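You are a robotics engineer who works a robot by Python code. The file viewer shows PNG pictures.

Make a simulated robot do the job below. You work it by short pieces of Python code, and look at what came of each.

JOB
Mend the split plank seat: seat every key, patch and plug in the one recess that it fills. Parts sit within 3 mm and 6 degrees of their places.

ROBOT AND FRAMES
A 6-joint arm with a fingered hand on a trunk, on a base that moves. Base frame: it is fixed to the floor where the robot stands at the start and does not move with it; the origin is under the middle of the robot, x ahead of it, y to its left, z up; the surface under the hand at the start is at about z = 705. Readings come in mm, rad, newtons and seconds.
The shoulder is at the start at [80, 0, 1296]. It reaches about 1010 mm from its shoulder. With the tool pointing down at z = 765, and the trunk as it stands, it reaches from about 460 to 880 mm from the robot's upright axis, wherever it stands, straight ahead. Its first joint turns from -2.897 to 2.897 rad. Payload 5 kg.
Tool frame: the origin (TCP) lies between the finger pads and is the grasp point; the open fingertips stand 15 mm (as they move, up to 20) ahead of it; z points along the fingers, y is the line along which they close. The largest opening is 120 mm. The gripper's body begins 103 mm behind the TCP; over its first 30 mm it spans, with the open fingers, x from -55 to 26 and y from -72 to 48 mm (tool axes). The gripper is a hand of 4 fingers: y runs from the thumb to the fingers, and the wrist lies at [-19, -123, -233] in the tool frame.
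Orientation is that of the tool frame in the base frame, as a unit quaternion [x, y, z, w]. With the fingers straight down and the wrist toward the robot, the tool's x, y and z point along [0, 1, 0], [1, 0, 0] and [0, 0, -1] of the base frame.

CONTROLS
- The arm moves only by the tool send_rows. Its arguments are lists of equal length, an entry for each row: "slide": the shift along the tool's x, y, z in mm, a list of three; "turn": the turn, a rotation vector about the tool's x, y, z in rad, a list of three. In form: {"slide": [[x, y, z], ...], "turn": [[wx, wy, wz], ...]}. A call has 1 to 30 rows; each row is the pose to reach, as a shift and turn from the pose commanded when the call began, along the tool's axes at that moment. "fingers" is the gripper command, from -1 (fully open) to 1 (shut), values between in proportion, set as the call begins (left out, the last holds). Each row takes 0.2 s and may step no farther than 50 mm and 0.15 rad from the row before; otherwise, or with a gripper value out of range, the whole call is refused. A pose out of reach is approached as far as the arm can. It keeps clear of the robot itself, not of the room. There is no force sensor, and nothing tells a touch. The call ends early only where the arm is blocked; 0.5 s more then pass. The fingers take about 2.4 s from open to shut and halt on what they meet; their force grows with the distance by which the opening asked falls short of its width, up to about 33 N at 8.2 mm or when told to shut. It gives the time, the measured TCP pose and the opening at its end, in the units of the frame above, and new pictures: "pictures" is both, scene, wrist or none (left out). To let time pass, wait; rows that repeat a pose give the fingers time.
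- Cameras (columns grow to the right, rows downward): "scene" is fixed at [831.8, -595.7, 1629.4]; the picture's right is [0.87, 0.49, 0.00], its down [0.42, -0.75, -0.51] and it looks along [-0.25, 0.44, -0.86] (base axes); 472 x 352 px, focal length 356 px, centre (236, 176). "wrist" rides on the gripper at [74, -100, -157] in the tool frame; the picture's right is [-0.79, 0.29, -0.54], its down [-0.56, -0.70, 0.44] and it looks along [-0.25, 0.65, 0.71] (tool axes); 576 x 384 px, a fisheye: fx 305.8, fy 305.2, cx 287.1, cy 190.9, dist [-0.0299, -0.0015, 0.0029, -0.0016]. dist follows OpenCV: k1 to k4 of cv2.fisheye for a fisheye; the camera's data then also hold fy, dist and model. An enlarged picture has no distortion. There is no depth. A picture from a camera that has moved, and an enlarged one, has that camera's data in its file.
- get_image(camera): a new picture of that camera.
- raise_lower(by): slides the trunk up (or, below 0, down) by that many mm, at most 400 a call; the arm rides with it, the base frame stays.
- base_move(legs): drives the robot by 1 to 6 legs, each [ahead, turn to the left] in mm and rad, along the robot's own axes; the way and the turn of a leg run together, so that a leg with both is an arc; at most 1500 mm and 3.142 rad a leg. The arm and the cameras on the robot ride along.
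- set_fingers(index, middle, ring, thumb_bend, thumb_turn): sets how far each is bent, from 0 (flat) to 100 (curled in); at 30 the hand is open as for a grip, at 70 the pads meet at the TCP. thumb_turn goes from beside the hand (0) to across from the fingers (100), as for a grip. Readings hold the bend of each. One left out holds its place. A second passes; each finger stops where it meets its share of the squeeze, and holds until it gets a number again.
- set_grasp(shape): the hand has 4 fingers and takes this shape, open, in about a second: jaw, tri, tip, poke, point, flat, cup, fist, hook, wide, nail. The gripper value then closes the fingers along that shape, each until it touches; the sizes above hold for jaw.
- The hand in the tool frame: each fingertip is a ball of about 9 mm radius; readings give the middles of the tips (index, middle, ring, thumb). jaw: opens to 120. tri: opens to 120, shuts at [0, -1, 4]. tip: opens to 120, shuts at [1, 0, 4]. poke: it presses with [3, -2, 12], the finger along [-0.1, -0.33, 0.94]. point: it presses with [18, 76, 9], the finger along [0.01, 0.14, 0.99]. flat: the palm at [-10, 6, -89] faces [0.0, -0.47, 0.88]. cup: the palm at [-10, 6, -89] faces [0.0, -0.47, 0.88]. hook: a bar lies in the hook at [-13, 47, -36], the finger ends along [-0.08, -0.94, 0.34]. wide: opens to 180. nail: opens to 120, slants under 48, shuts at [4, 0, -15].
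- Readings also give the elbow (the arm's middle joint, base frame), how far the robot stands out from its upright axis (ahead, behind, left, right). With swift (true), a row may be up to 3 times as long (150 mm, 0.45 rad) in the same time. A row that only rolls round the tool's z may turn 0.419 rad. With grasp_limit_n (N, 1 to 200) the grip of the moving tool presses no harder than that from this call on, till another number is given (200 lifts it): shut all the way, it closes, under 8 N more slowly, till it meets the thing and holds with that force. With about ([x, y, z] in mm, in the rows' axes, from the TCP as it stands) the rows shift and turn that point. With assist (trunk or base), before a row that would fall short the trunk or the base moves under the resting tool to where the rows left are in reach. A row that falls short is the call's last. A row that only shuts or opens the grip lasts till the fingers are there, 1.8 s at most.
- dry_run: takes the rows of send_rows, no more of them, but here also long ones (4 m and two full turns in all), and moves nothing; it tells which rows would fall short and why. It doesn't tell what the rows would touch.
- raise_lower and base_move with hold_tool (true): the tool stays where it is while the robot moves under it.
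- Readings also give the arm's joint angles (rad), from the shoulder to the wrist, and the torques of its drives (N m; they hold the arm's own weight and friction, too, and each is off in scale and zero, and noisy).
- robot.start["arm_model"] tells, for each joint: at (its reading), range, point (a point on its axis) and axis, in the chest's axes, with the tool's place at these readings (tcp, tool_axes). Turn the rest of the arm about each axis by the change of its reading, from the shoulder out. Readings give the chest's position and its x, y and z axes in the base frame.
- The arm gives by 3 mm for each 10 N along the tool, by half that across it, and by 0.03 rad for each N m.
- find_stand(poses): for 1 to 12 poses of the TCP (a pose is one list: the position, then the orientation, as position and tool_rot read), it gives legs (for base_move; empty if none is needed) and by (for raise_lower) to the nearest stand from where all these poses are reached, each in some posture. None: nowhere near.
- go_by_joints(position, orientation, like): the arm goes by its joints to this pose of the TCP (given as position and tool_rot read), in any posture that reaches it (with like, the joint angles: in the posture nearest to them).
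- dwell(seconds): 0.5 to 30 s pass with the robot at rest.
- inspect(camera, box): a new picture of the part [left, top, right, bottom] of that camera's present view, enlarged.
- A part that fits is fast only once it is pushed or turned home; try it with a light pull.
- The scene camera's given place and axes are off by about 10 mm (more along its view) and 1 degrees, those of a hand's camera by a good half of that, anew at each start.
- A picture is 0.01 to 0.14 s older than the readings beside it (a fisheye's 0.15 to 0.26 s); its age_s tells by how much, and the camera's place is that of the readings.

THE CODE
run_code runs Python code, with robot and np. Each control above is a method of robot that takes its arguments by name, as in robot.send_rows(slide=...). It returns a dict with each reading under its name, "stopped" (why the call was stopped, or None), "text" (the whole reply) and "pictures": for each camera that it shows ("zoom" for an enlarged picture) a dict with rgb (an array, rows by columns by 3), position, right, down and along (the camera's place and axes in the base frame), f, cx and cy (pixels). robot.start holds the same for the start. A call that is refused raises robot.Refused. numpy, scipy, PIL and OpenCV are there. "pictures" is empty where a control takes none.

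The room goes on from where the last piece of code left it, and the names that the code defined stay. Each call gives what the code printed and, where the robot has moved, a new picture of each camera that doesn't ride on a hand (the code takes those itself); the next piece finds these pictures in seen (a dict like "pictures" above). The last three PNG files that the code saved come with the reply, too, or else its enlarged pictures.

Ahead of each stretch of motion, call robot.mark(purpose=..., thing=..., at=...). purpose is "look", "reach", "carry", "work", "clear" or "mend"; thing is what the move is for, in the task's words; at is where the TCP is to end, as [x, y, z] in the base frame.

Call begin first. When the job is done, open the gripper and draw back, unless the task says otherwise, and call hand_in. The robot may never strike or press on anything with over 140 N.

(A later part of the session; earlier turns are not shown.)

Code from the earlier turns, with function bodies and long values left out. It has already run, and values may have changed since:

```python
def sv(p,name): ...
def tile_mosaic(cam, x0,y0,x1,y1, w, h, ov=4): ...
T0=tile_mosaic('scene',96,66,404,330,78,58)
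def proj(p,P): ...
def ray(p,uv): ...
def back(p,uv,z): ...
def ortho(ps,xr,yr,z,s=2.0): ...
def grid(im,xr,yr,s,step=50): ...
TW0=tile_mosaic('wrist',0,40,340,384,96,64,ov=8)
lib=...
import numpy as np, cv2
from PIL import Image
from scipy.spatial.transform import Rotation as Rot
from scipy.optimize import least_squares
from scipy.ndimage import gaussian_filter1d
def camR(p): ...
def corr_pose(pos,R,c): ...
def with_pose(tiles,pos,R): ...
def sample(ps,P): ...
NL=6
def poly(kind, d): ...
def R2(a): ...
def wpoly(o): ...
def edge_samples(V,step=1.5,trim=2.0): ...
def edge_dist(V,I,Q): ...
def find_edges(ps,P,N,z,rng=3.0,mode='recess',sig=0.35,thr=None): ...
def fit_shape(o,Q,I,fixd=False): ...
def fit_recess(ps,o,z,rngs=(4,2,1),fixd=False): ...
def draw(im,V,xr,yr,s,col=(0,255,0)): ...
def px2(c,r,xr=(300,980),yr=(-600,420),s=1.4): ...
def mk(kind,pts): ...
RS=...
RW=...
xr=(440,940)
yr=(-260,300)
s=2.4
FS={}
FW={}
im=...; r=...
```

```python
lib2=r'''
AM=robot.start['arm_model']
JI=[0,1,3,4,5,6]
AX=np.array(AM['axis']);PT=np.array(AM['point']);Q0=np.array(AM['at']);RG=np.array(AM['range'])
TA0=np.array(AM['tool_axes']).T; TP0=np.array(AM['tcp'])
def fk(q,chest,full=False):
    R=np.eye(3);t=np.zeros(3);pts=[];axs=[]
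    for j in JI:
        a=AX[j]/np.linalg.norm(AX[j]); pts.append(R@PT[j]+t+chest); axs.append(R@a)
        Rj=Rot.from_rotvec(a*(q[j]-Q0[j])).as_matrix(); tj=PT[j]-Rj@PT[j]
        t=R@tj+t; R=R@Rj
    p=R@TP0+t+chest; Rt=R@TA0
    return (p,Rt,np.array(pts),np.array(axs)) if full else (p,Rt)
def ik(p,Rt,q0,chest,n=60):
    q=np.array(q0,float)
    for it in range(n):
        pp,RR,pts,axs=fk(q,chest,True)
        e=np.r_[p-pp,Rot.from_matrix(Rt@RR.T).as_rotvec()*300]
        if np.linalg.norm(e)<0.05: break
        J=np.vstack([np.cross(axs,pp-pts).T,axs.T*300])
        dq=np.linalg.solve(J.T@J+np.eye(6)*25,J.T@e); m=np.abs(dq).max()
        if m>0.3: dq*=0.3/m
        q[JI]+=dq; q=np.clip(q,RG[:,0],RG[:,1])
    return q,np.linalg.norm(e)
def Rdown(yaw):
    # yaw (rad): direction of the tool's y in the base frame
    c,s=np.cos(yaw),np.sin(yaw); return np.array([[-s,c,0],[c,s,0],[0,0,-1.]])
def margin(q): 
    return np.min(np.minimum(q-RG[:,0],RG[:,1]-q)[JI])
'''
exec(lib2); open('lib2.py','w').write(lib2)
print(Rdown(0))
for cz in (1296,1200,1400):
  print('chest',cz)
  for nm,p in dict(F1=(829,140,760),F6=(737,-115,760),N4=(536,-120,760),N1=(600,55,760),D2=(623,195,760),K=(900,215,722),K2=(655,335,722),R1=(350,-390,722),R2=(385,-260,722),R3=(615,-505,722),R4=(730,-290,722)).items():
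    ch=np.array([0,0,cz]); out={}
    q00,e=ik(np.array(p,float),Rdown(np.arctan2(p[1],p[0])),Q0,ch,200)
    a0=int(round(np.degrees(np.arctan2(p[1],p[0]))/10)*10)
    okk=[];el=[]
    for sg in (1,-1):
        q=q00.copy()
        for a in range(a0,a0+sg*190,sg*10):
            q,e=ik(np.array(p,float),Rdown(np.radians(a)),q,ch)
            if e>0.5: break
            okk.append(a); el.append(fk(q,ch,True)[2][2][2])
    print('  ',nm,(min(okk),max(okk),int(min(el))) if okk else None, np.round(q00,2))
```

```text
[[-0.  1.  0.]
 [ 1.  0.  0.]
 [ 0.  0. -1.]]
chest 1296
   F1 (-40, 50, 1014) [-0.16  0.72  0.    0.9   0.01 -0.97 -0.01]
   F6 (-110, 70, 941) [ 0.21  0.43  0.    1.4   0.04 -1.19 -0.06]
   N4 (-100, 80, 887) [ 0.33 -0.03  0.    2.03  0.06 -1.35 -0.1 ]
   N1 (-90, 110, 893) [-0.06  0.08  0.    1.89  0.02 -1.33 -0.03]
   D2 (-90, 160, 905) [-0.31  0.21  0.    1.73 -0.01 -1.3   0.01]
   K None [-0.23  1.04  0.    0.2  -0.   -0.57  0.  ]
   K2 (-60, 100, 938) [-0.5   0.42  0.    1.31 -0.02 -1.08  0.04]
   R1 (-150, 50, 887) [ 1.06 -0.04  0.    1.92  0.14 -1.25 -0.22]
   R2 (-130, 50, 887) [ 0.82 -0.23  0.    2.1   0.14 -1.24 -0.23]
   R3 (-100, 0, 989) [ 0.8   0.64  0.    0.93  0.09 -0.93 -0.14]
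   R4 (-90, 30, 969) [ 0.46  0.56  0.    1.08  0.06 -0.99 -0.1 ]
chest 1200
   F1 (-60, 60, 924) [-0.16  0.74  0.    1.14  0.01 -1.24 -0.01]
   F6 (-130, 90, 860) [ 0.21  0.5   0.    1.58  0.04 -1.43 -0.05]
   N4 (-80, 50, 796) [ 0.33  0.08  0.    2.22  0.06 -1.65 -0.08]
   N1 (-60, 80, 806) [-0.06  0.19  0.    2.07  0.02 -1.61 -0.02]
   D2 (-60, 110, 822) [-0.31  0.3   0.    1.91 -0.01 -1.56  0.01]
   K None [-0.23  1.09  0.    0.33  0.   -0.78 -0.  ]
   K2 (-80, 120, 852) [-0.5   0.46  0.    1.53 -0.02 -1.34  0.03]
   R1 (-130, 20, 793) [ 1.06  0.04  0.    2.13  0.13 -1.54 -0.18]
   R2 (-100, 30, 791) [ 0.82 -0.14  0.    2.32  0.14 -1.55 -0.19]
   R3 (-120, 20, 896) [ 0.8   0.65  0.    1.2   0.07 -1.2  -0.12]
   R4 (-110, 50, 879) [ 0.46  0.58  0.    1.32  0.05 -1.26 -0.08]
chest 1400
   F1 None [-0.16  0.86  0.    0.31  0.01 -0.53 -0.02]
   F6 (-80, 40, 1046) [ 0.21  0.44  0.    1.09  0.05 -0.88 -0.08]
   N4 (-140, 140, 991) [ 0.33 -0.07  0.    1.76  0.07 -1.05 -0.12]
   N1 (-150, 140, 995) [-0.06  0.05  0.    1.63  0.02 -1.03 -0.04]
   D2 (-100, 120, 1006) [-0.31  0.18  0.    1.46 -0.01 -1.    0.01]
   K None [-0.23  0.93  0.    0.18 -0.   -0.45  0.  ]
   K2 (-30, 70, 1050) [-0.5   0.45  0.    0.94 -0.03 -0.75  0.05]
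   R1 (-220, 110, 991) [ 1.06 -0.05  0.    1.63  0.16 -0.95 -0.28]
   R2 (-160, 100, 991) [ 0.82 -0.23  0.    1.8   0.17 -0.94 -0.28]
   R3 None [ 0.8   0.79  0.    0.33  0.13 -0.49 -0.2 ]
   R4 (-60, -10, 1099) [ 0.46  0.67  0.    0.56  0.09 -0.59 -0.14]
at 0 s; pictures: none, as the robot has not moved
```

```python
lib3=r'''
def tocam(ps,Q,z):
    p=ps[0]; P=np.c_[Q,np.full(len(Q),z)]; d=(P-p['position'])@camR(p); return d/np.linalg.norm(d,axis=1,keepdims=True)
def newview(kind,tiles,rd=None,name=''):
    return dict(kind=kind,tiles=tiles,pos=np.array(tiles[0]['position'],float),R=camR(tiles[0]),obs={},dv=np.zeros(6),rd=rd,name=name)
def vpose(v,cal=None,dv=None):
    cal=cal or CAL
    if v['kind']=='scene': return corr_pose(v['pos'],v['R'],cal['scene'])
    dv=v['dv'] if dv is None else dv
    pos,R=corr_pose(v['pos'],v['R'],cal['wrist'])
    # per-view error, about the TCP, in base axes
    Rd=Rot.from_rotvec(dv[3:]/1000).as_matrix(); c=np.array(v['rd']['position'])
    return c+Rd@(pos-c)+dv[:3],Rd@R
def vt(v): return with_pose(v['tiles'],*vpose(v))
def hit(pos,R,d,z):
    D=d@R.T; t=(z-pos[2])/D[:,2]; return pos[:2]+D[:,:2]*t[:,None]
def bundle(views,sv_t=0.6,sv_r=2.0,verbose=True,extra=None):
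    ks=[k for k in REC if any(k in v['obs'] for v in views)]
    wv=[v for v in views if v['kind']=='wrist']
    x0=list(CAL['scene'])+list(CAL['wrist'])+[CAL['z']]; ix={}
    for k in ks: o=REC[k]; ix[k]=len(x0); x0+=[o['x'],o['y'],o['a']*100]+list(o['d'])
    iv=len(x0)
    for v in wv: x0+=list(v['dv'])
    x0=np.array(x0,float)
    def un(x):
        cal=dict(CAL,scene=x[:6],wrist=x[6:12],z=x[12]); rec={}
        for k in ks:
            i=ix[k];n=len(REC[k]['d']); rec[k]=dict(REC[k],x=x[i],y=x[i+1],a=x[i+2]/100,d=list(x[i+3:i+3+n]))
        return cal,rec,x[iv:].reshape(-1,6)
    def f(x,det=False):
        cal,rec,dvs=un(x); V={k:wpoly(rec[k]) for k in ks}; r=[];j=0;dd=[]
        for v in views:
            if v['kind']=='wrist': pos,R=vpose(v,cal,dvs[j]); j+=1
            else: pos,R=vpose(v,cal)
            rr=[]
            for k,(d,I) in v['obs'].items():
                e=edge_dist(V[k],I,hit(pos,R,d,cal['z'])); rr.append(e)
                e=e/0.1; r.append(np.sign(e)*np.sqrt(2*np.log1p(e*e/2))*min(1,np.sqrt(12/len(e))))
            dd.append(np.median(np.abs(np.concatenate(rr))) if rr else 0)
        if det: return dd
        r+=[cal['scene']/np.array([7,7,12,12,12,12]),cal['wrist']/np.array([4,4,6,8,8,8]),(dvs/np.array([sv_t]*3+[sv_r]*3)).ravel()]
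        r.append(np.array([rec[k]['a'] for k in ks if rec[k]['kind']=='plug'])*100)
        if extra: r.append(extra(cal))
        return np.concatenate(r)
    s=least_squares(f,x0,x_scale='jac',max_nfev=60)
    cal,rec,dvs=un(s.x); CAL.update(cal); REC.update(rec)
    for v,d in zip(wv,dvs): v['dv']=d.copy()
    sd=np.sqrt(np.diag(np.linalg.pinv(s.jac.T@s.jac)))
    if verbose:
        print('scene',np.round(CAL['scene'],1),'+-',np.round(sd[:6],1)); print('wrist',np.round(CAL['wrist'],1),'+-',np.round(sd[6:12],1)); print('z %.1f +- %.1f'%(CAL['z'],sd[12]),'xy sd',np.round(sd[13:15],1),'mad',np.round(f(s.x,True),2))
        for v in wv: print('  ',v['name'],np.round(v['dv'],1))
def observe(v,keys=None,rngs=(3,1.5,0.8),minfrac=0.5,verbose=False):
    ps=vt(v); got={}
    for k in (keys or REC):
        try: r=fit_recess(ps,REC[k],CAL['z'],rngs,fixd=False)
        except Exception as e: r=None
        if r is None: continue
        o,Q,I,res,fr=r; good=np.abs(res)<0.25; frac=fr*good.mean()
        okd=np.max(np.abs(np.array(o['d'])/np.array(REC[k]['d'])-1))<0.06
        if verbose: print(k,'frac %.2f'%frac,np.round([o['x']-REC[k]['x'],o['y']-REC[k]['y'],np.degrees(o['a']-REC[k]['a'])],2),np.round(np.array(o['d'])-REC[k]['d'],2))
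        if frac>minfrac and okd:
            v['obs'][k]=(tocam(ps,Q[good],CAL['z']),I[good]); got[k]=o
    return got
'''
exec(lib3); open('lib3.py','w').write(lib3)
CAL=dict(scene=np.zeros(6),wrist=np.zeros(6),z=755.)
VS0=newview('scene',T0,name='s0'); VW0=newview('wrist',TW0,robot.start,'w0')
REC={}
for v,ps,FF in((VW0,TW0,FW),(VS0,T0,FS)):
    for k,r in FF.items():
        o,Q,I,res,fr=r; g=abs(res)<0.3; v['obs'][k]=(tocam(ps,Q[g],735),I[g])
        if k not in REC:
            c=v['pos']; sc=(c[2]-755)/(c[2]-735)
            REC[k]=dict(o,x=c[0]+(o['x']-c[0])*sc,y=c[1]+(o['y']-c[1])*sc,d=[a*sc for a in o['d']])
VIEWS=[VS0,VW0]
import time;t=time.time()
bundle(VIEWS);bundle(VIEWS);print(time.time()-t)
for k,o in sorted(REC.items()): print(k,np.round([o['x'],o['y'],np.degrees(o['a'])],1),np.round(o['d'],1))
xr=(300,980);yr=(-600,420)
im=ortho(vt(VS0),xr,yr,723,1.4); Image.fromarray(grid(im,xr,yr,1.4)).save('a.png')
im2=ortho(vt(VW0),xr,yr,723,1.4); Image.fromarray(grid((im*.5+im2*.5).astype(np.uint8),xr,yr,1.4)).save('b.png')
```

```text
scene [  8.1 -12.2   5.6 -19.1   0.2   1.5] +- [ 4.4  4.8 11.3  0.7  3.3  5.5]
wrist [ 2.7  3.4  4.4  3.3 13.8  0.9] +- [4.  3.6 4.7 3.8 3.4 4.7]
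z 772.3 +- 8.2 xy sd [6.1 7.1] mad [0.04 0.03]
   w0 [-0.  -0.1 -0.  -0.4 -0.7 -0.2]
scene [  8.1 -12.2   5.6 -19.1   0.2   1.5] +- [ 4.4  4.8 11.3  0.7  3.3  5.5]
wrist [ 2.7  3.4  4.4  3.3 13.8  0.9] +- [4.  3.6 4.7 3.8 3.4 4.7]
z 772.3 +- 8.2 xy sd [6.1 7.1] mad [0.04 0.03]
   w0 [-0.  -0.1 -0.  -0.4 -0.7 -0.2]
5.87080192565918
D1 [697.5 150.7  59.5] [60.1 31. ]
D2 [644.  165.7  76.4] [45.8 24.4]
F1 [838.2 118.3 -14.6] [80.5 32.9 14.7]
F2 [823.5  62.7 -22.5] [57.6 25.3 11.3]
F3 [797.9  16.2 -31.6] [72.9 30.1 13.5]
F4 [774.1 -31.  -18.6] [42.4 20.6  9.3]
F5 [763.5 -78.   -9.6] [65.3 27.2 12.2]
F6 [ 750.5 -129.1  -20.6] [50.  22.4 10.1]
L1 [723.3  64.6  75.5] [69.2 23.9]
L2 [ 661.8 -126.4   61.4] [53.8 19.5]
N1 [618.4  37.7 -23.5] [38.6 27.2 12.2]
N2 [604.6 -18.3 -10.5] [53.7 35.7 16. ]
N3 [589.9 -79.  -17.5] [46.1 31.9 14.2]
N4 [ 560.1 -134.1  -26.6] [61.5 40.6 18.1]
P1 [755.9 146.1  -0. ] [17.4]
P2 [637.7  94.6  -0. ] [22.3]
P3 [689.8 -29.9   0. ] [32.6]
P4 [ 737.1 -197.4    0. ] [27.1]
at 0 s; pictures: a.png, b.png
```

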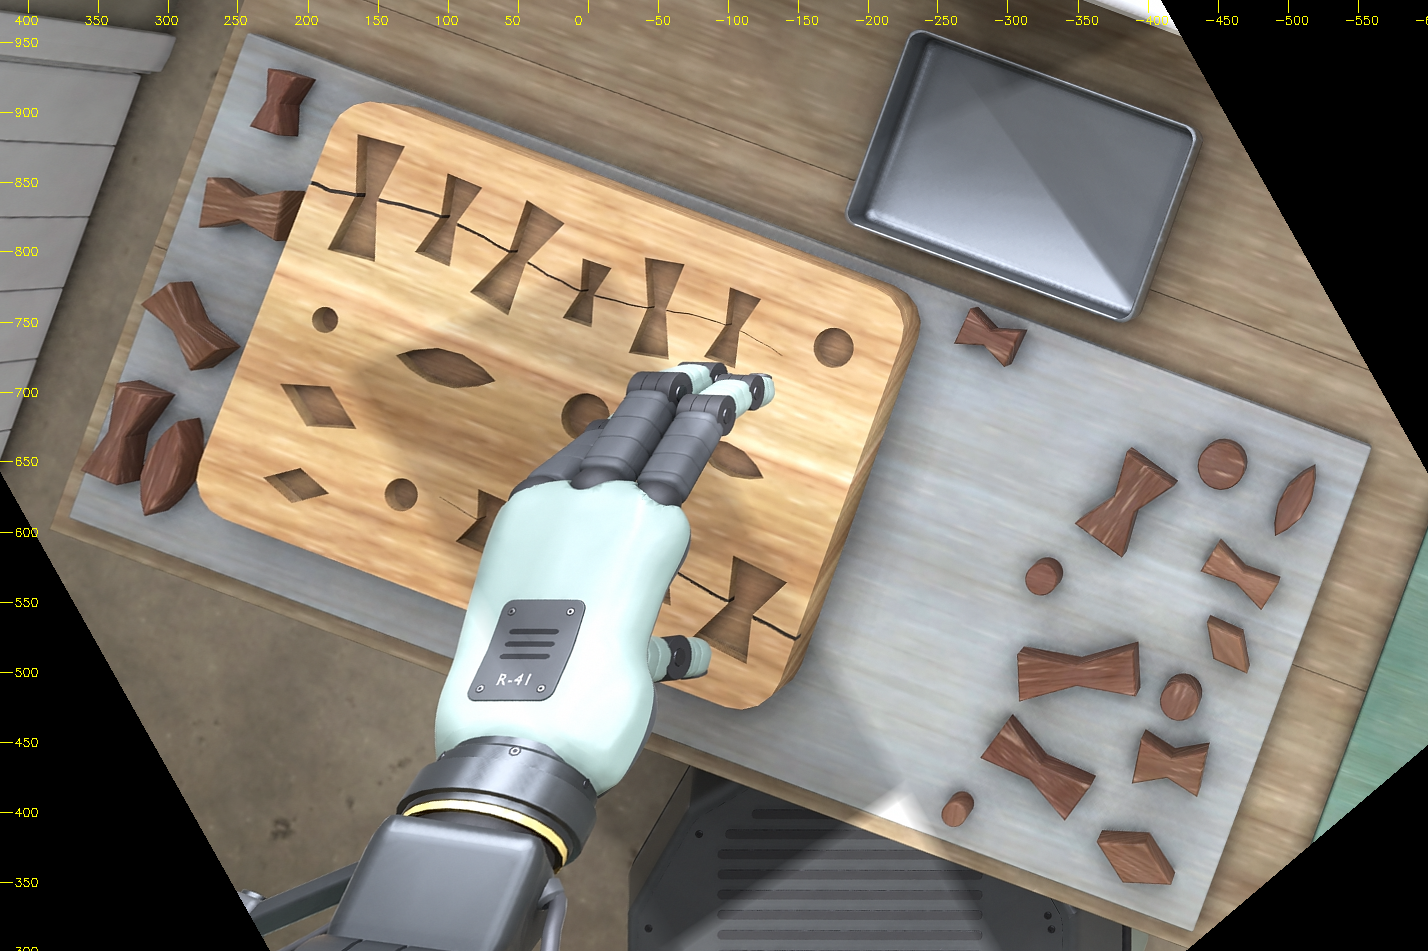

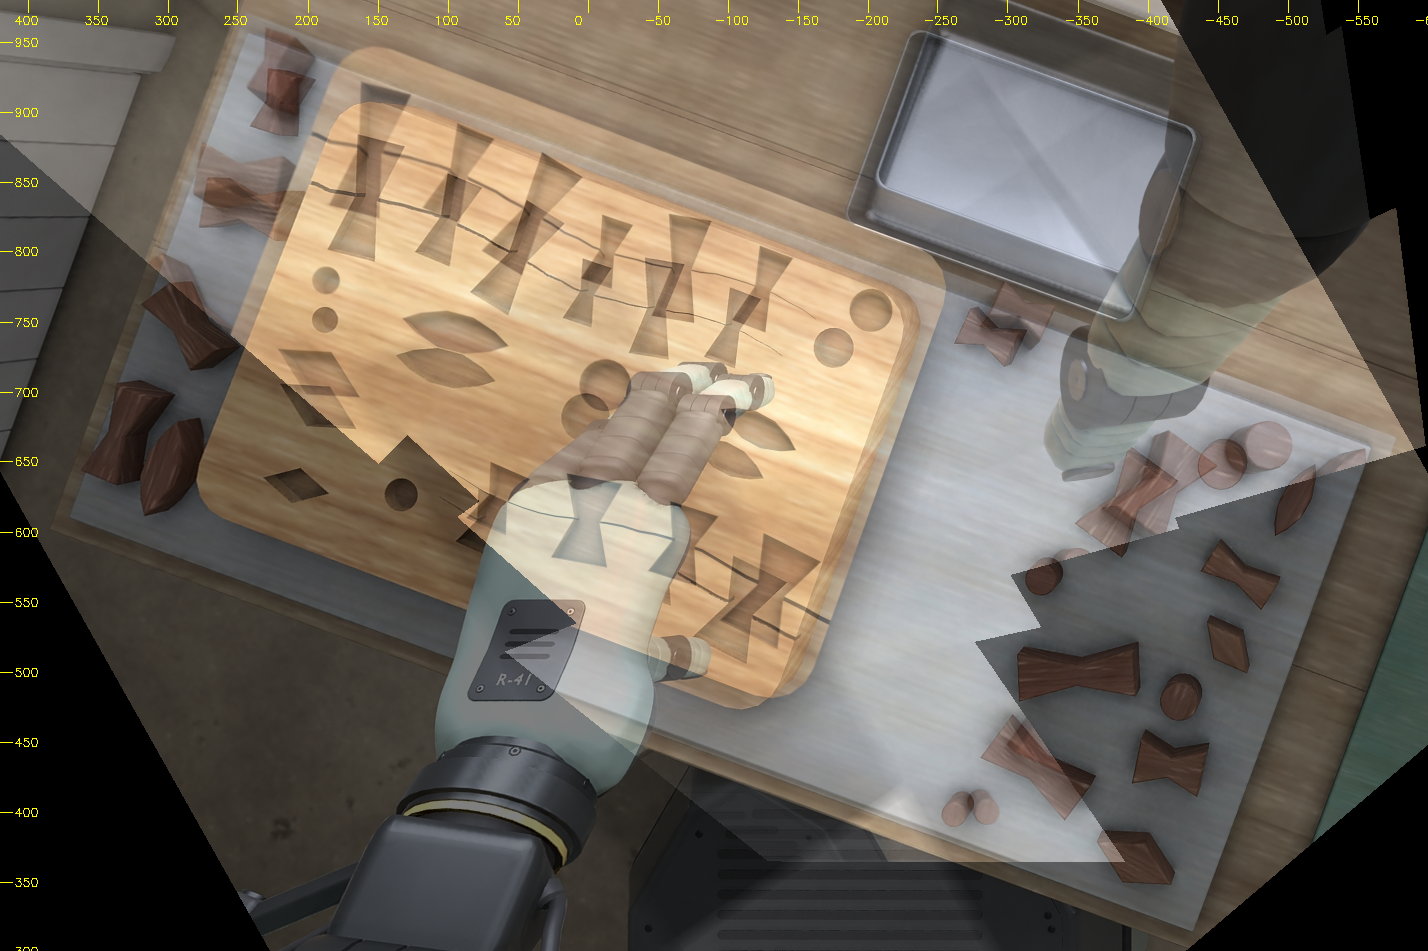

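```python
lib4=r'''
from scipy.interpolate import CubicSpline
def rdpose(r): return np.array(r['position'],float),Rot.from_quat(r['tool_rot']).as_matrix()
def yaw_of(R): return np.arctan2(R[1,1],R[0,1])
def fval(w): return float(np.clip(1-w/60.,-1,1))
LOG=[]
def note(r,tag=''):
    S['rd']=r; p,R=rdpose(r); LOG.append((tag,S['p'].copy(),S['R'].copy(),{k:v for k,v in r.items() if k not in('pictures','text')}))
    print(tag,'t=%.1f'%r['clock'],'pos',p,'err',np.round(p-S['p'],1),np.round(Rot.from_matrix(R@S['R'].T).as_rotvec()*1000),'w',r['width'],'stop',r['stopped'])
    return r
def rows_of(poses):
    return [list(map(float,S['R'].T@(p-S['p']))) for p,R in poses],[list(map(float,Rot.from_matrix(S['R'].T@R).as_rotvec())) for p,R in poses]
def check(poses):
    q=np.array(S['rd']['joint angles']); ch=np.array(S['rd']['chest position']); worst=9;emax=0;zel=1e9;dq=0
    h=S['rd']['robot x, y, heading'][2]; Rh=Rot.from_rotvec([0,0,h]).as_matrix()
    for p,R in poses:
        q2,e=ik(Rh.T@(p-ch),Rh.T@R,q,np.zeros(3)); dq=max(dq,np.abs(q2-q).max()); q=q2; worst=min(worst,margin(q)); emax=max(emax,e); zel=min(zel,fk(q,ch,True)[2][2][2])
    return dict(margin=round(worst,2),err=round(emax,1),elbow=round(zel),dq=round(dq,2),q=np.round(q,2))
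def send(poses,tag='',**kw):
    sl,tn=rows_of(poses); r=robot.send_rows(slide=sl,turn=tn,**kw)
    S['p'],S['R']=np.array(poses[-1][0],float),poses[-1][1]
    note(r,tag)
    if r['stopped']: print(r['text'])
    return r
def dry(poses):
    sl,tn=rows_of(poses); return robot.dry_run(slide=sl,turn=tn)['text']
def path(p1,R1,via=(),v=42,w=0.13,rot=(0,1),ramp=2.0,p0=None,R0=None):
    p0=S['p'] if p0 is None else p0; R0=S['R'] if R0 is None else R0
    C=np.array([p0]+list(via)+[p1],float); u=np.linspace(0,1,400)
    from scipy.interpolate import BSpline
    k=min(2,len(C)-1); n=len(C); kn=np.r_[[0]*k,np.linspace(0,1,n-k+1),[1]*k]
    X=BSpline(kn,C,k)(u); s=np.r_[0,np.cumsum(np.linalg.norm(np.diff(X,axis=0),axis=1))]
    fr=s/s[-1] if s[-1]>1e-6 else u
    # keep to the yaw that is asked, not to the shortest way round
    rv=Rot.from_matrix(R1@R0.T).as_rotvec(); g=np.clip((fr-rot[0])/(rot[1]-rot[0]),0,1); g=.5*g+.5*g*g*(3-2*g)
    c=np.r_[0,np.cumsum(np.maximum(np.diff(s)/v,np.diff(g)*np.linalg.norm(rv)/w))]+u*1e-6
    T=c[-1]; ramp=min(ramp,max(T,0.5)); N=max(1,int(np.ceil(T+ramp)))
    tt=np.linspace(0,N,2001); vel=np.clip(np.minimum(tt,N-tt)/ramp,0,1); ss=np.cumsum(vel); ss=ss/ss[-1]*T
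    out=[]
    for i in range(1,N+1):
        ci=np.interp(i,tt,ss); p=np.array([np.interp(ci,c,X[:,j]) for j in range(3)]); gi=np.interp(ci,c,g)
        out.append((p,Rot.from_rotvec(rv*gi).as_matrix()@R0))
    out[-1]=(np.array(p1,float),R1)
    return out
def wtiles(P,half=None,size=64,ov=6,whole=True):
    # enlarged wrist tiles that cover the 3D points P
    g=robot.get_image(camera='wrist')['pictures']['wrist']; v=newview('wrist',[g],S['rd'])
    uv=proj(vt(v)[0],np.array(P,float)); m=(uv[:,0]>2)&(uv[:,0]<574)&(uv[:,1]>2)&(uv[:,1]<382); uv=uv[m]
    T=[]; st=size-ov
    if len(uv):
        x0,y0=uv.min(0)-5; cells=set()
        for du in((-4,-4),(4,4),(-4,4),(4,-4)): cells|=set(map(tuple,np.floor((uv+du-[x0,y0])/st).astype(int)))
        for i,j in sorted(cells):
            l=int(np.clip(x0+i*st-ov/2,0,576-size));t=int(np.clip(y0+j*st-ov/2,0,384-size))
            T.append(robot.inspect(camera='wrist',box=[l,t,l+size,t+size])['pictures']['zoom'])
    v['tiles']=T or [g]; v['full']=g; return v
def stiles(P):
    v=newview('scene',[robot.start['pictures']['scene']]); uv=proj(vt(v)[0],np.array(P,float))
    (x0,y0),(x1,y1)=uv.min(0)-4,uv.max(0)+4
    v['tiles']=tile_mosaic('scene',int(x0),int(y0),int(x1),int(y1),78,58); return v
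def pts3(V,z): return np.c_[V,np.full(len(V),z)]
def dense(o,z): return pts3(edge_samples(wpoly(o),4,0.1)[0],z)
'''
exec(lib4); open('lib4.py','w').write(lib4)
S=dict(p=np.array([676.9,-229.7,990.0]),R=Rdown(0),rd=robot.start)
tgt=np.array([578,-336,865.]); ps=path(tgt,Rdown(np.radians(-15)))
print(len(ps),check(ps),dry(ps))
robot.mark(purpose='reach',thing='plug (22 mm)',at=list(tgt))
r=robot.set_grasp(shape='tip'); note(r,'tip'); print(r['fingertips'],r['bend'])
r=send(ps,'hover',fingers=fval(44),pictures='wrist'); print(r['text'])
sv(r['pictures']['wrist'],'a.png')
```

```text
7 {'margin': np.float64(0.21), 'err': np.float64(0.0), 'elbow': 936, 'dq': np.float64(0.06), 'q': array([ 0.71,  0.4 ,  0.  ,  1.78,  0.26, -1.58, -0.36])} every row is in reach
fingertips at the last pose, as now bent (base frame): [[645.0, -347.0, 861.0], [640.0, -368.0, 860.0], [635.0, -390.0, 865.0], [511.0, -319.0, 863.0]]
tip t=0.9 pos [ 676.9 -229.7  990.1] err [0.  0.  0.1] [0. 0. 0.] w 116.1 stop None
[[0.3, 64.5, 4.3], [-11.6, -3.4, -49.8], [-32.6, -8.5, -63.2], [0.5, -70.2, 1.9]] [32.0, 90.0, 94.0, 30.0, 97.0]
hover t=2.8 pos [ 579.4 -336.9  865.4] err [ 1.4 -0.9  0.4] [ 3. -0.  2.] w 42.2 stop None
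clock: 2.8
position: [579.4, -336.9, 865.4]
tool_rot: [0.793, 0.61, 0.001, -0.001]
width: 42.2
shape: tip
bend: [55.0, 93.0, 95.0, 56.0, 100.0]
fingertips: [[0.2, 29.9, 5.3], [-11.9, -4.9, -56.0], [-32.7, -8.8, -65.0], [-0.2, -32.7, 3.8]]
joint angles: [0.71, 0.401, 0.0, 1.777, 0.267, -1.583, -0.365]
joint torques: [0.12, 21.15, 0.55, 6.5, 0.47, 1.34, -0.21]
elbow: [226.5, -128.8, 937.7]
joints allow a turn about the tool's z of: [1.745, -1.396]
trunk travel left (down, up): [-575.0, 265.0]
robot x, y, heading: [-1.0, 0.9, 0.002]
stands out: [641.0, 296.0, 338.0, 400.0]
chest position: [-1.2, -0.0, 1296.2]
chest axes: [[1.0, 0.0, -0.0001], [0.0, 1.0, 0.0001], [0.0001, -0.0001, 1.0]]
at 3 s; pictures: scene, a.png
```

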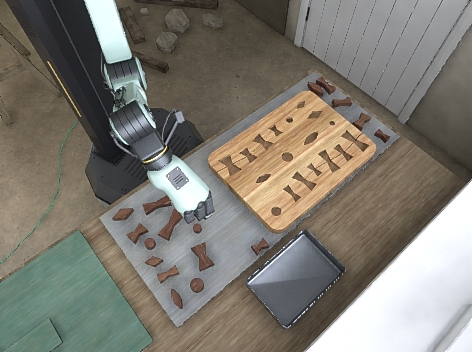

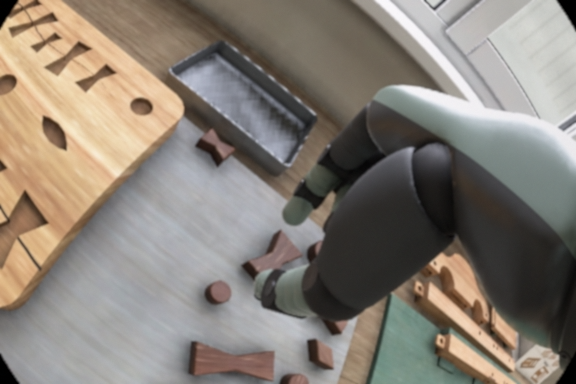

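```python
allrec=np.vstack([dense(o,CAL['z']) for o in REC.values()])
VS1=stiles(allrec); VS1['name']='s1'
observe(VS1,verbose=False); print(len(VS1['obs']))
PP=np.array([[x,y,750] for x in range(380,800,25) for y in range(-520,-240,25)])
VW1=wtiles(np.vstack([allrec,PP])); VW1['name']='w1'; print(len(VW1['tiles']))
xr=(380,900);yr=(-560,120)
im=ortho(vt(VW1),xr,yr,CAL['z'],2)
for o in REC.values(): draw(im,wpoly(o),xr,yr,2)
Image.fromarray(grid(im,xr,yr,2)).save('a.png')
```

```text
18
36
at 3 s; pictures: a.png
```

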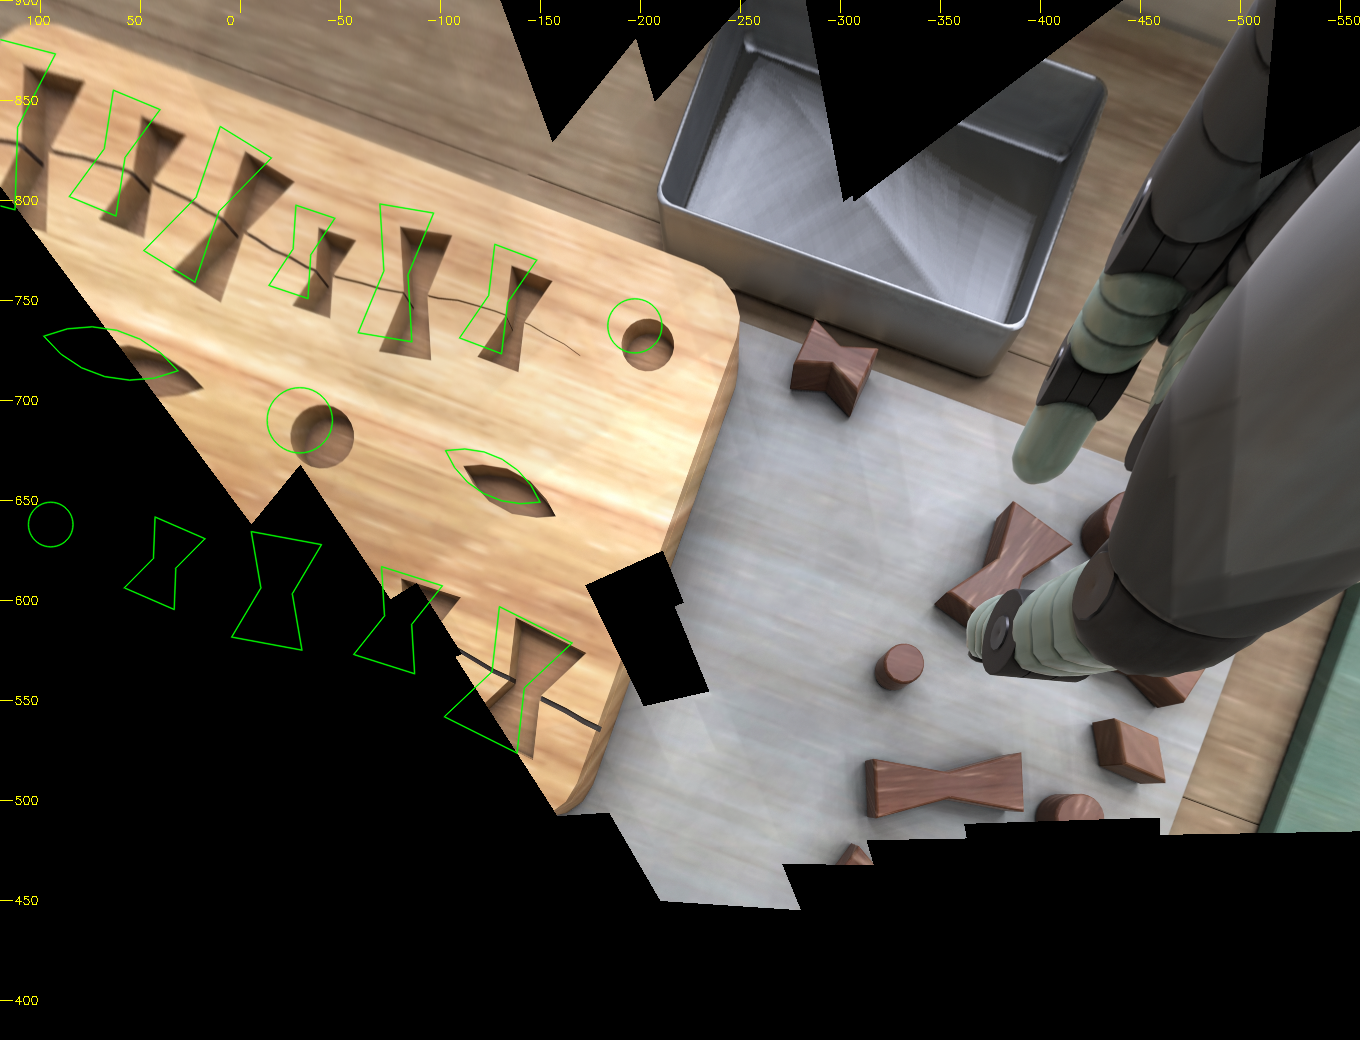

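```python
def coarse_observe(v,guess,keys=None,minfrac=0.5,verbose=True):
    ps=vt(v)
    for k in (keys or REC):
        o=guess(REC[k])
        try: r=fit_recess(ps,o,CAL['z'],(4,2,1,0.8))
        except Exception: r=None
        if r is None: continue
        o2,Q,I,res,fr=r; good=np.abs(res)<0.25; frac=fr*good.mean()
        okd=np.max(np.abs(np.array(o2['d'])/np.array(o['d'])-1))<0.06
        if verbose: print(k,'frac %.2f'%frac,okd,np.round([o2['x']-o['x'],o2['y']-o['y'],np.degrees(o2['a']-o['a'])],2),np.round(np.array(o2['d'])-o['d'],2))
        if frac>minfrac and okd: v['obs'][k]=(tocam(ps,Q[good],CAL['z']),I[good])
def g1(o):
    c=np.array([605,-300.]);sc=0.965
    return dict(o,x=727.5+(o['x']-737.1)*.985,y=-204+(o['y']+197.4)*.968,d=[a*.97 for a in o['d']])
coarse_observe(VW1,g1,['P4','F6','F5','F4','F3','F2','P3','L2','N4'])
VIEWS=[VS0,VS1,VW0,VW1]
bundle(VIEWS);bundle(VIEWS)
for k,o in sorted(REC.items()): print(k,np.round([o['x'],o['y'],np.degrees(o['a'])],1),np.round(o['d'],1))
```

```text
P4 frac 1.00 True [ 0.03  0.15 -0.  ] [0.04]
F6 frac 1.00 True [-0.16  0.37  0.07] [0.1  0.1  0.07]
F5 frac 1.00 True [-0.3   0.58  0.01] [0.04 0.02 0.04]
F4 frac 1.00 True [-0.43  0.72  0.09] [-0.07 -0.15 -0.07]
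F3 frac 1.00 True [-0.81  0.72  0.08] [-0.06 -0.15 -0.18]
F2 frac 1.00 True [-1.21  0.9   0.16] [-0.41 -0.48 -0.35]
P3 frac 0.96 True [ 0.7   0.71 -0.  ] [0.13]
L2 frac 0.79 True [1.04 0.43 0.02] [-0.07  0.2 ]
N4 frac 0.73 True [2.47 0.57 0.03] [0.07 0.08 0.11]
scene [  7.6  -6.1 -22.3 -19.1  -1.4  -1.8] +- [4.2 3.9 5.7 0.5 2.6 4.4]
wrist [ 0.5  5.9  1.8  5.7 11.5 -1.5] +- [3.1 2.8 4.  3.1 2.7 3.8]
z 754.1 +- 4.9 xy sd [3.8 3.5] mad [0.04 0.04 0.04 0.04]
   w0 [ 0.2 -0.2 -0.8 -0.8 -0.7 -0.4]
   w1 [-0.2  0.2  0.7  0.4 -0.3  0.5]
scene [  7.6  -6.1 -22.3 -19.1  -1.4  -1.8] +- [4.2 3.9 5.7 0.5 2.6 4.4]
wrist [ 0.5  5.9  1.8  5.7 11.5 -1.5] +- [3.1 2.8 4.  3.1 2.7 3.8]
z 754.1 +- 4.9 xy sd [3.8 3.5] mad [0.04 0.04 0.04 0.04]
   w0 [ 0.2 -0.2 -0.8 -0.8 -0.7 -0.4]
   w1 [-0.2  0.2  0.7  0.4 -0.3  0.5]
D1 [697.8 166.5  59.7] [62.9 32.4]
D2 [641.8 182.   76.6] [47.8 25.5]
F1 [845.1 133.2 -14.4] [84.2 34.4 15.4]
F2 [829.9  75.  -22.3] [60.2 26.4 11.8]
F3 [803.3  26.3 -31.4] [76.2 31.4 14.1]
F4 [778.6 -23.1 -18.3] [44.3 21.5  9.7]
F5 [767.8 -72.3  -9.3] [68.2 28.5 12.8]
F6 [ 754.3 -125.9  -20.4] [52.3 23.5 10.6]
L1 [725.1  76.6  75.7] [72.5 25. ]
L2 [ 661.6 -123.4   61.6] [56.4 20.4]
N1 [615.6  48.  -23.3] [40.4 28.6 12.8]
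N2 [601.3 -10.6 -10.3] [56.2 37.5 16.7]
N3 [586.3 -74.2 -17.4] [48.3 33.5 14.9]
N4 [ 555.3 -131.8  -26.3] [64.3 42.5 18.9]
P1 [758.9 162.    0. ] [18.2]
P2 [635.6 107.7  -0. ] [23.3]
P3 [690.6 -22.4  -0. ] [34.2]
P4 [ 740.5 -197.4    0. ] [28.3]
at 3 s; pictures: none, as the robot has not moved
```

```python
def tips(rd=None):
    rd=rd or S['rd']; p,R=rdpose(rd); return p+np.array(rd['fingertips'])@R.T
def zoomat(cam,P,size):
    if cam=='wrist':
        g=robot.get_image(camera='wrist')['pictures']['wrist']; v=newview('wrist',[g],S['rd']); w,h=size,size
    else:
        v=newview('scene',[robot.start['pictures']['scene']]); w,h=size,size*352/472
    uv=proj(vt(v)[0],np.array(P,float))
    z=robot.inspect(camera=cam,box=[int(uv[0]-w/2),int(uv[1]-h/2),int(uv[0]-w/2)+int(w),int(uv[1]-h/2)+int(h)])['pictures']['zoom']
    v['tiles']=[z]; return v
def ballring(p,c,r=9):
    d=c-p['position']; D=np.linalg.norm(d); d/=D; a=np.cross(d,[0,0,1.]); a/=np.linalg.norm(a); b=np.cross(d,a); t=np.linspace(0,2*np.pi,60)
    return proj(p,c+r*(np.cos(t)[:,None]*a+np.sin(t)[:,None]*b))
def showv(v,name,balls=True,polys=(),up=2):
    p=vt(v)[0]; im=cv2.resize(np.asarray(p['rgb']).astype(np.uint8),None,fx=up,fy=up,interpolation=cv2.INTER_CUBIC)
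    L=[ballring(p,c) for c in tips()[[0,3]]] if balls else []
    L+=[proj(p,P) for P in polys]
    for uv in L: cv2.polylines(im,[np.round(((uv+.5)*up-.5)*16).astype(np.int32)],True,(0,255,0),1,cv2.LINE_AA,4)
    if name: Image.fromarray(im).save(name)
    return im
tp=tips()
ZA=zoomat('wrist',(tp[0]+tp[3])/2,150); showv(ZA,'a.png')
ZB=zoomat('scene',(tp[0]+tp[3])/2,78); showv(ZB,'b.png')
```

```text
at 3 s; pictures: a.png, b.png
```

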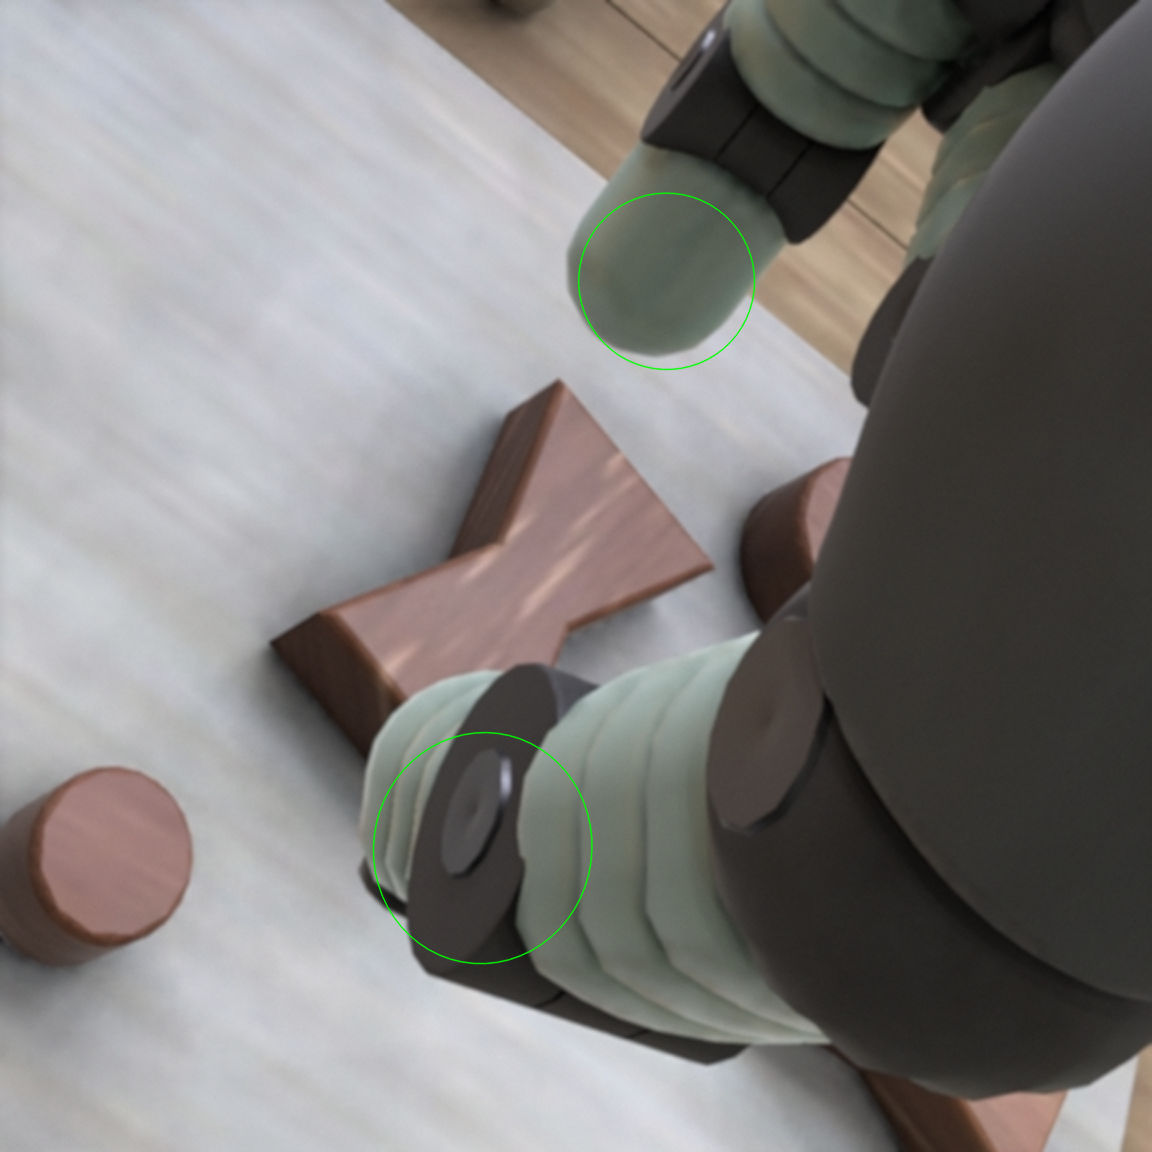

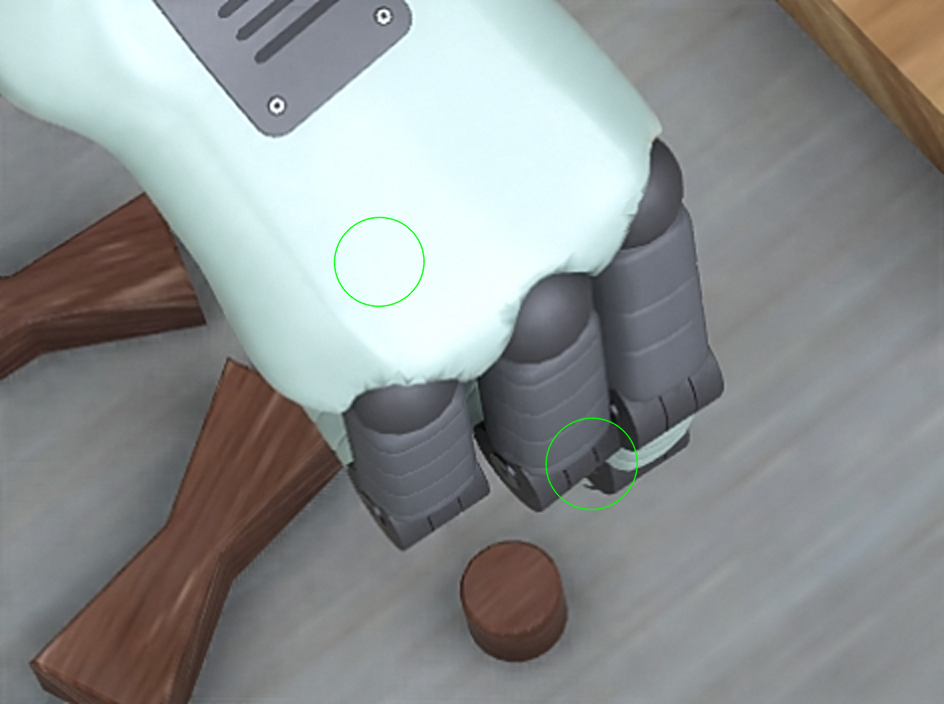

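```python
lib5=r'''
TIPOBS=[]
def tip_extra(cal):
    r=[]
    for v,d,c in TIPOBS:
        pos,R=vpose(v,cal,np.zeros(6)); e=R.T@(c-pos); r+=list((e-d*np.linalg.norm(e))[:2]/0.6)
    return np.array(r)
def sweep_ok(o,c,zt,zb,P,N):
    V=wpoly(o); k=(c[2]-zt)/(c[2]-zb); Vb=c[:2]+(V-c[:2])*k
    Q=P+N*0.8; ins=np.zeros(len(P),bool)
    for f in np.linspace(0,1,12):
        W=(V*(1-f)+Vb*f-V[0]).astype(np.float32)
        ins|=np.array([cv2.pointPolygonTest(W,(float(q[0]-V[0,0]),float(q[1]-V[0,1])),False)>=0 for q in Q])
    return ~ins
def part_edges(ps,o,zt,zb,rng,bottom=True,thr=8):
    c=ps[0]['position']; P,N,I=edge_samples(wpoly(o)); D=c[:2]-P; fac=(N*D).sum(1)/(c[2]-zt)
    k=(c[2]-zt)/(c[2]-zb); out=[]
    for top in ((True,False) if bottom else (True,)):
        m=(fac<-0.02) if top else (fac>0.03)
        if m.sum()==0: continue
        Pp=P[m] if top else c[:2]+(P[m]-c[:2])*k
        vis=sweep_ok(o,c,zt,zb,Pp,N[m])
        if vis.sum()==0: continue
        z=zt if top else zb
        Q,ok,st=find_edges(ps,P[m][vis],N[m][vis],z,rng,mode='part',thr=thr)
        if ok.sum(): out.append((top,tocam(ps,Q[ok],z),I[m][vis][ok]))
    return out
def part_res(o,obs,zt,zb,db):
    V=wpoly(o); r=[]
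    for (pos,R),top,d,I in obs: r.append(edge_dist(V,I,hit(pos,R,d,zt if top else zb))+(0 if top else db))
    return np.concatenate(r)
def fit_part(views,o,zt,zb,db=0.0,rngs=(3,1.5,0.8),fixd=False,bottom=True):
    for rng in rngs:
        obs=[(vpose(v),)+e for v in views for e in part_edges(vt(v),o,zt,zb,rng,bottom)]
        if not obs: return None
        v0=np.array([o['x'],o['y'],o['a']]+([] if fixd else list(o['d'])))
        un=lambda v: dict(o,x=v[0],y=v[1],a=v[2],d=(o['d'] if fixd else list(v[3:])))
        f=lambda v: np.r_[part_res(un(v),obs,zt,zb,db),(v-v0)*0.03,(v[2]-v0[2])*(100 if o['kind']=='plug' else 0.1)]
        r=least_squares(f,v0,loss='soft_l1',f_scale=0.2); r=least_squares(f,r.x,loss='cauchy',f_scale=0.2); o=un(r.x)
    return o,obs,part_res(o,obs,zt,zb,db)
'''
exec(lib5); open('lib5.py','w').write(lib5)
p=ZA['tiles'][0]; uv=(np.array([657,266])+.5)/2-.5
d=camR(p).T@ray(p,uv); TIPOBS.append((ZA,d,tips()[0]))
VSold=vpose(VS0,dict(scene=np.array([8.1,-12.2,5.6,-19.1,0.2,1.5])))
bundle(VIEWS,extra=tip_extra)
# first guesses for the parts, from the mosaic at z=723 (older scene correction)
def g2(c,r,z):
    P=np.r_[px2(c,r),723.]; d=VSold[1].T@(P-VSold[0]); return hit(*vpose(VS0),d[None],z)[0]
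zt=CAL['z']-12; zb=zt-18
G={'F4':(990,337,-107),'N4':(1125,504,-34),'P3':(1222,465,0),'L2':(1295,500,-29),'F6':(1240,576,62),'P2':(1041,579,0),'D2':(1227,646,31),
'F1':(1076,673,92),'P4':(1179,700,0),'N3':(1169,766,79),'F3':(1035,770,55),'P1':(955,813,0),'D1':(1133,860,55),
'N1':(275,103,-12),'N2':(239,212,80),'F2':(182,328,35),'F5':(118,434,-22),'L1':(163,469,-18)}
PART={}
for k,(c,r,a) in G.items():
    xy=g2(c,r,zt); PART[k]=dict(REC[k],x=xy[0],y=xy[1],a=np.radians(a),d=[x-1 for x in REC[k]['d']])
def showparts(v,name,xr,yr,s,z=None):
    z=z or zt; im=ortho(vt(v),xr,yr,z,s); c=vpose(v)[0]
    for k,o in PART.items():
        V=wpoly(o); draw(im,c[:2]+(V-c[:2])*(c[2]-z)/(c[2]-zb),xr,yr,s,(0,160,255)); draw(im,c[:2]+(V-c[:2])*(c[2]-z)/(c[2]-zt),xr,yr,s)
        cv2.putText(im,k,(int((yr[1]-o['y'])*s)-10,int((xr[1]-o['x'])*s)+5),0,0.5,(255,255,0),1)
    Image.fromarray(grid(im,xr,yr,s)).save(name)
showparts(VS0,'a.png',(330,790),(-540,-230),2.6); showparts(VS0,'b.png',(590,950),(160,390),3)
```

```text
scene [  5.5  -5.5 -22.7 -19.   -0.6  -0.4] +- [2.3 3.7 3.8 0.5 2.2 3.7]
wrist [ 1.3  7.1  1.7  4.8 12.2 -0.4] +- [0.7 0.8 3.7 2.7 2.4 3.3]
z 754.0 +- 3.8 xy sd [3.6 2.1] mad [0.04 0.04 0.04 0.04]
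   w0 [ 0.1 -0.2 -0.8 -0.7 -0.7 -0.4]
   w1 [-0.1  0.1  0.7  0.4 -0.3  0.5]
at 3 s; pictures: a.png, b.png
```

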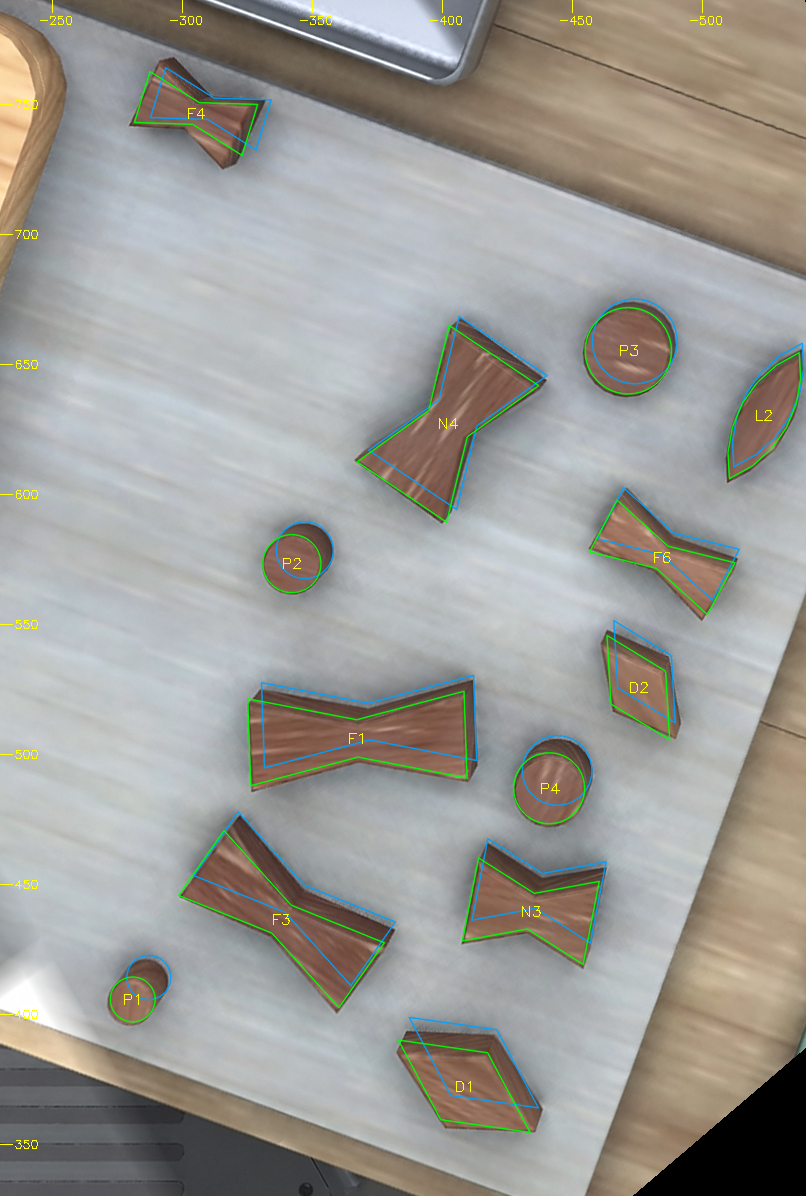

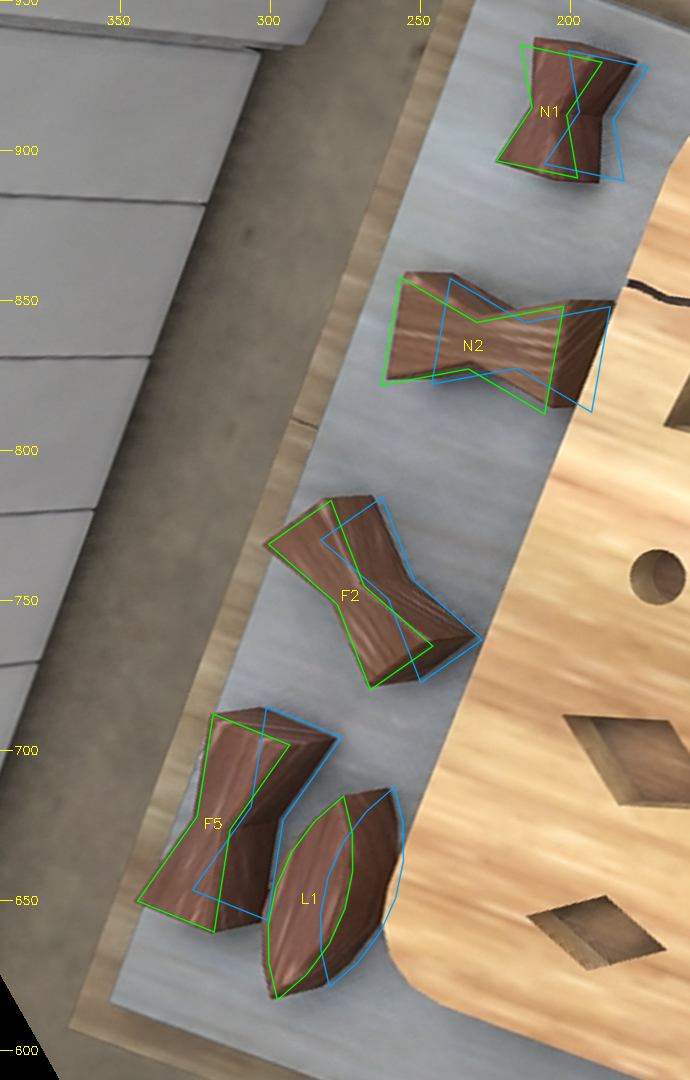

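```python
a,b=PART['F4'],PART['N1']; PART['F4'],PART['N1']=dict(b,d=a['d'],y=b['y']-2),dict(a,d=b['d'],y=a['y']-1)
OB={}
for k in PART:
    r=fit_part([VS0],PART[k],zt,zb,rngs=(3,2,1,0.8)); PART[k]=r[0]; o=r[0]; OB[k]=r[1]
    print(k,np.round([o['x'],o['y'],np.degrees(o['a'])],1),np.round(o['d'],1),'diff',np.round(np.array(o['d'])-REC[k]['d'],1),'mad %.2f n %d'%(np.median(abs(r[2])),len(r[2])))
showparts(VS0,'a.png',(330,790),(-540,-230),2.6); showparts(VS0,'b.png',(590,950),(160,390),3); showparts(VW1,'c.png',(470,790),(-500,-250),3.2)
```

```text
F4 [913.8 208.9 -17.4] [43.6 20.4  8.7] diff [-0.7 -1.1 -1. ] mad 0.04 n 74
N4 [ 626.4 -401.7  -35.9] [63.4 41.6 18.3] diff [-0.9 -0.9 -0.6] mad 0.04 n 130
P3 [ 653.9 -471.     0. ] [33.5] diff [-0.7] mad 0.05 n 45
L2 [ 628.2 -523.5  -30.1] [55.2 20.1] diff [-1.2 -0.3] mad 0.08 n 40
F6 [ 574.4 -484.2   57.4] [51.8 22.6  9.8] diff [-0.6 -0.9 -0.8] mad 0.02 n 77
P2 [ 572.5 -342.2   -0. ] [22.5] diff [-0.8] mad 0.05 n 46
D2 [ 523.8 -475.4   38.5] [46.2 24.6] diff [-1.6 -0.9] mad 0.03 n 60
F1 [ 503.9 -367.6   92.6] [83.4 33.4 14.5] diff [-0.9 -1.  -0.9] mad 0.03 n 144
P4 [ 485.5 -441.4   -0. ] [27.5] diff [-0.8] mad 0.05 n 46
N3 [ 437.8 -434.1   78.5] [47.7 32.3 14. ] diff [-0.5 -1.2 -0.9] mad 0.02 n 98
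F3 [ 434.8 -338.2   53.4] [75.8 30.4 13. ] diff [-0.4 -1.1 -1. ] mad 0.03 n 114
P1 [ 404.1 -280.     0. ] [17.4] diff [-0.8] mad 0.06 n 47
D1 [ 369.6 -409.    60.3] [60.8 31.4] diff [-2.1 -1.1] mad 0.03 n 84
N1 [ 745.6 -303.9 -105.5] [40.1 20.1 11.7] diff [-0.3 -8.5 -1.1] mad 0.03 n 45
N2 [836.7 231.1  80.4] [55.3 36.3 16.3] diff [-0.9 -1.2 -0.4] mad 0.05 n 76
F2 [752.4 275.   36.9] [59.2 25.4 11. ] diff [-1.1 -1.  -0.8] mad 0.06 n 102
F5 [675.4 320.3 -22.3] [67.3 27.3 11.8] diff [-1.  -1.2 -1. ] mad 0.06 n 116
L1 [650.5 288.4 -19. ] [71.4 23.9] diff [-1.1 -1.1] mad 0.06 n 54
at 3 s; pictures: a.png, b.png, c.png
```

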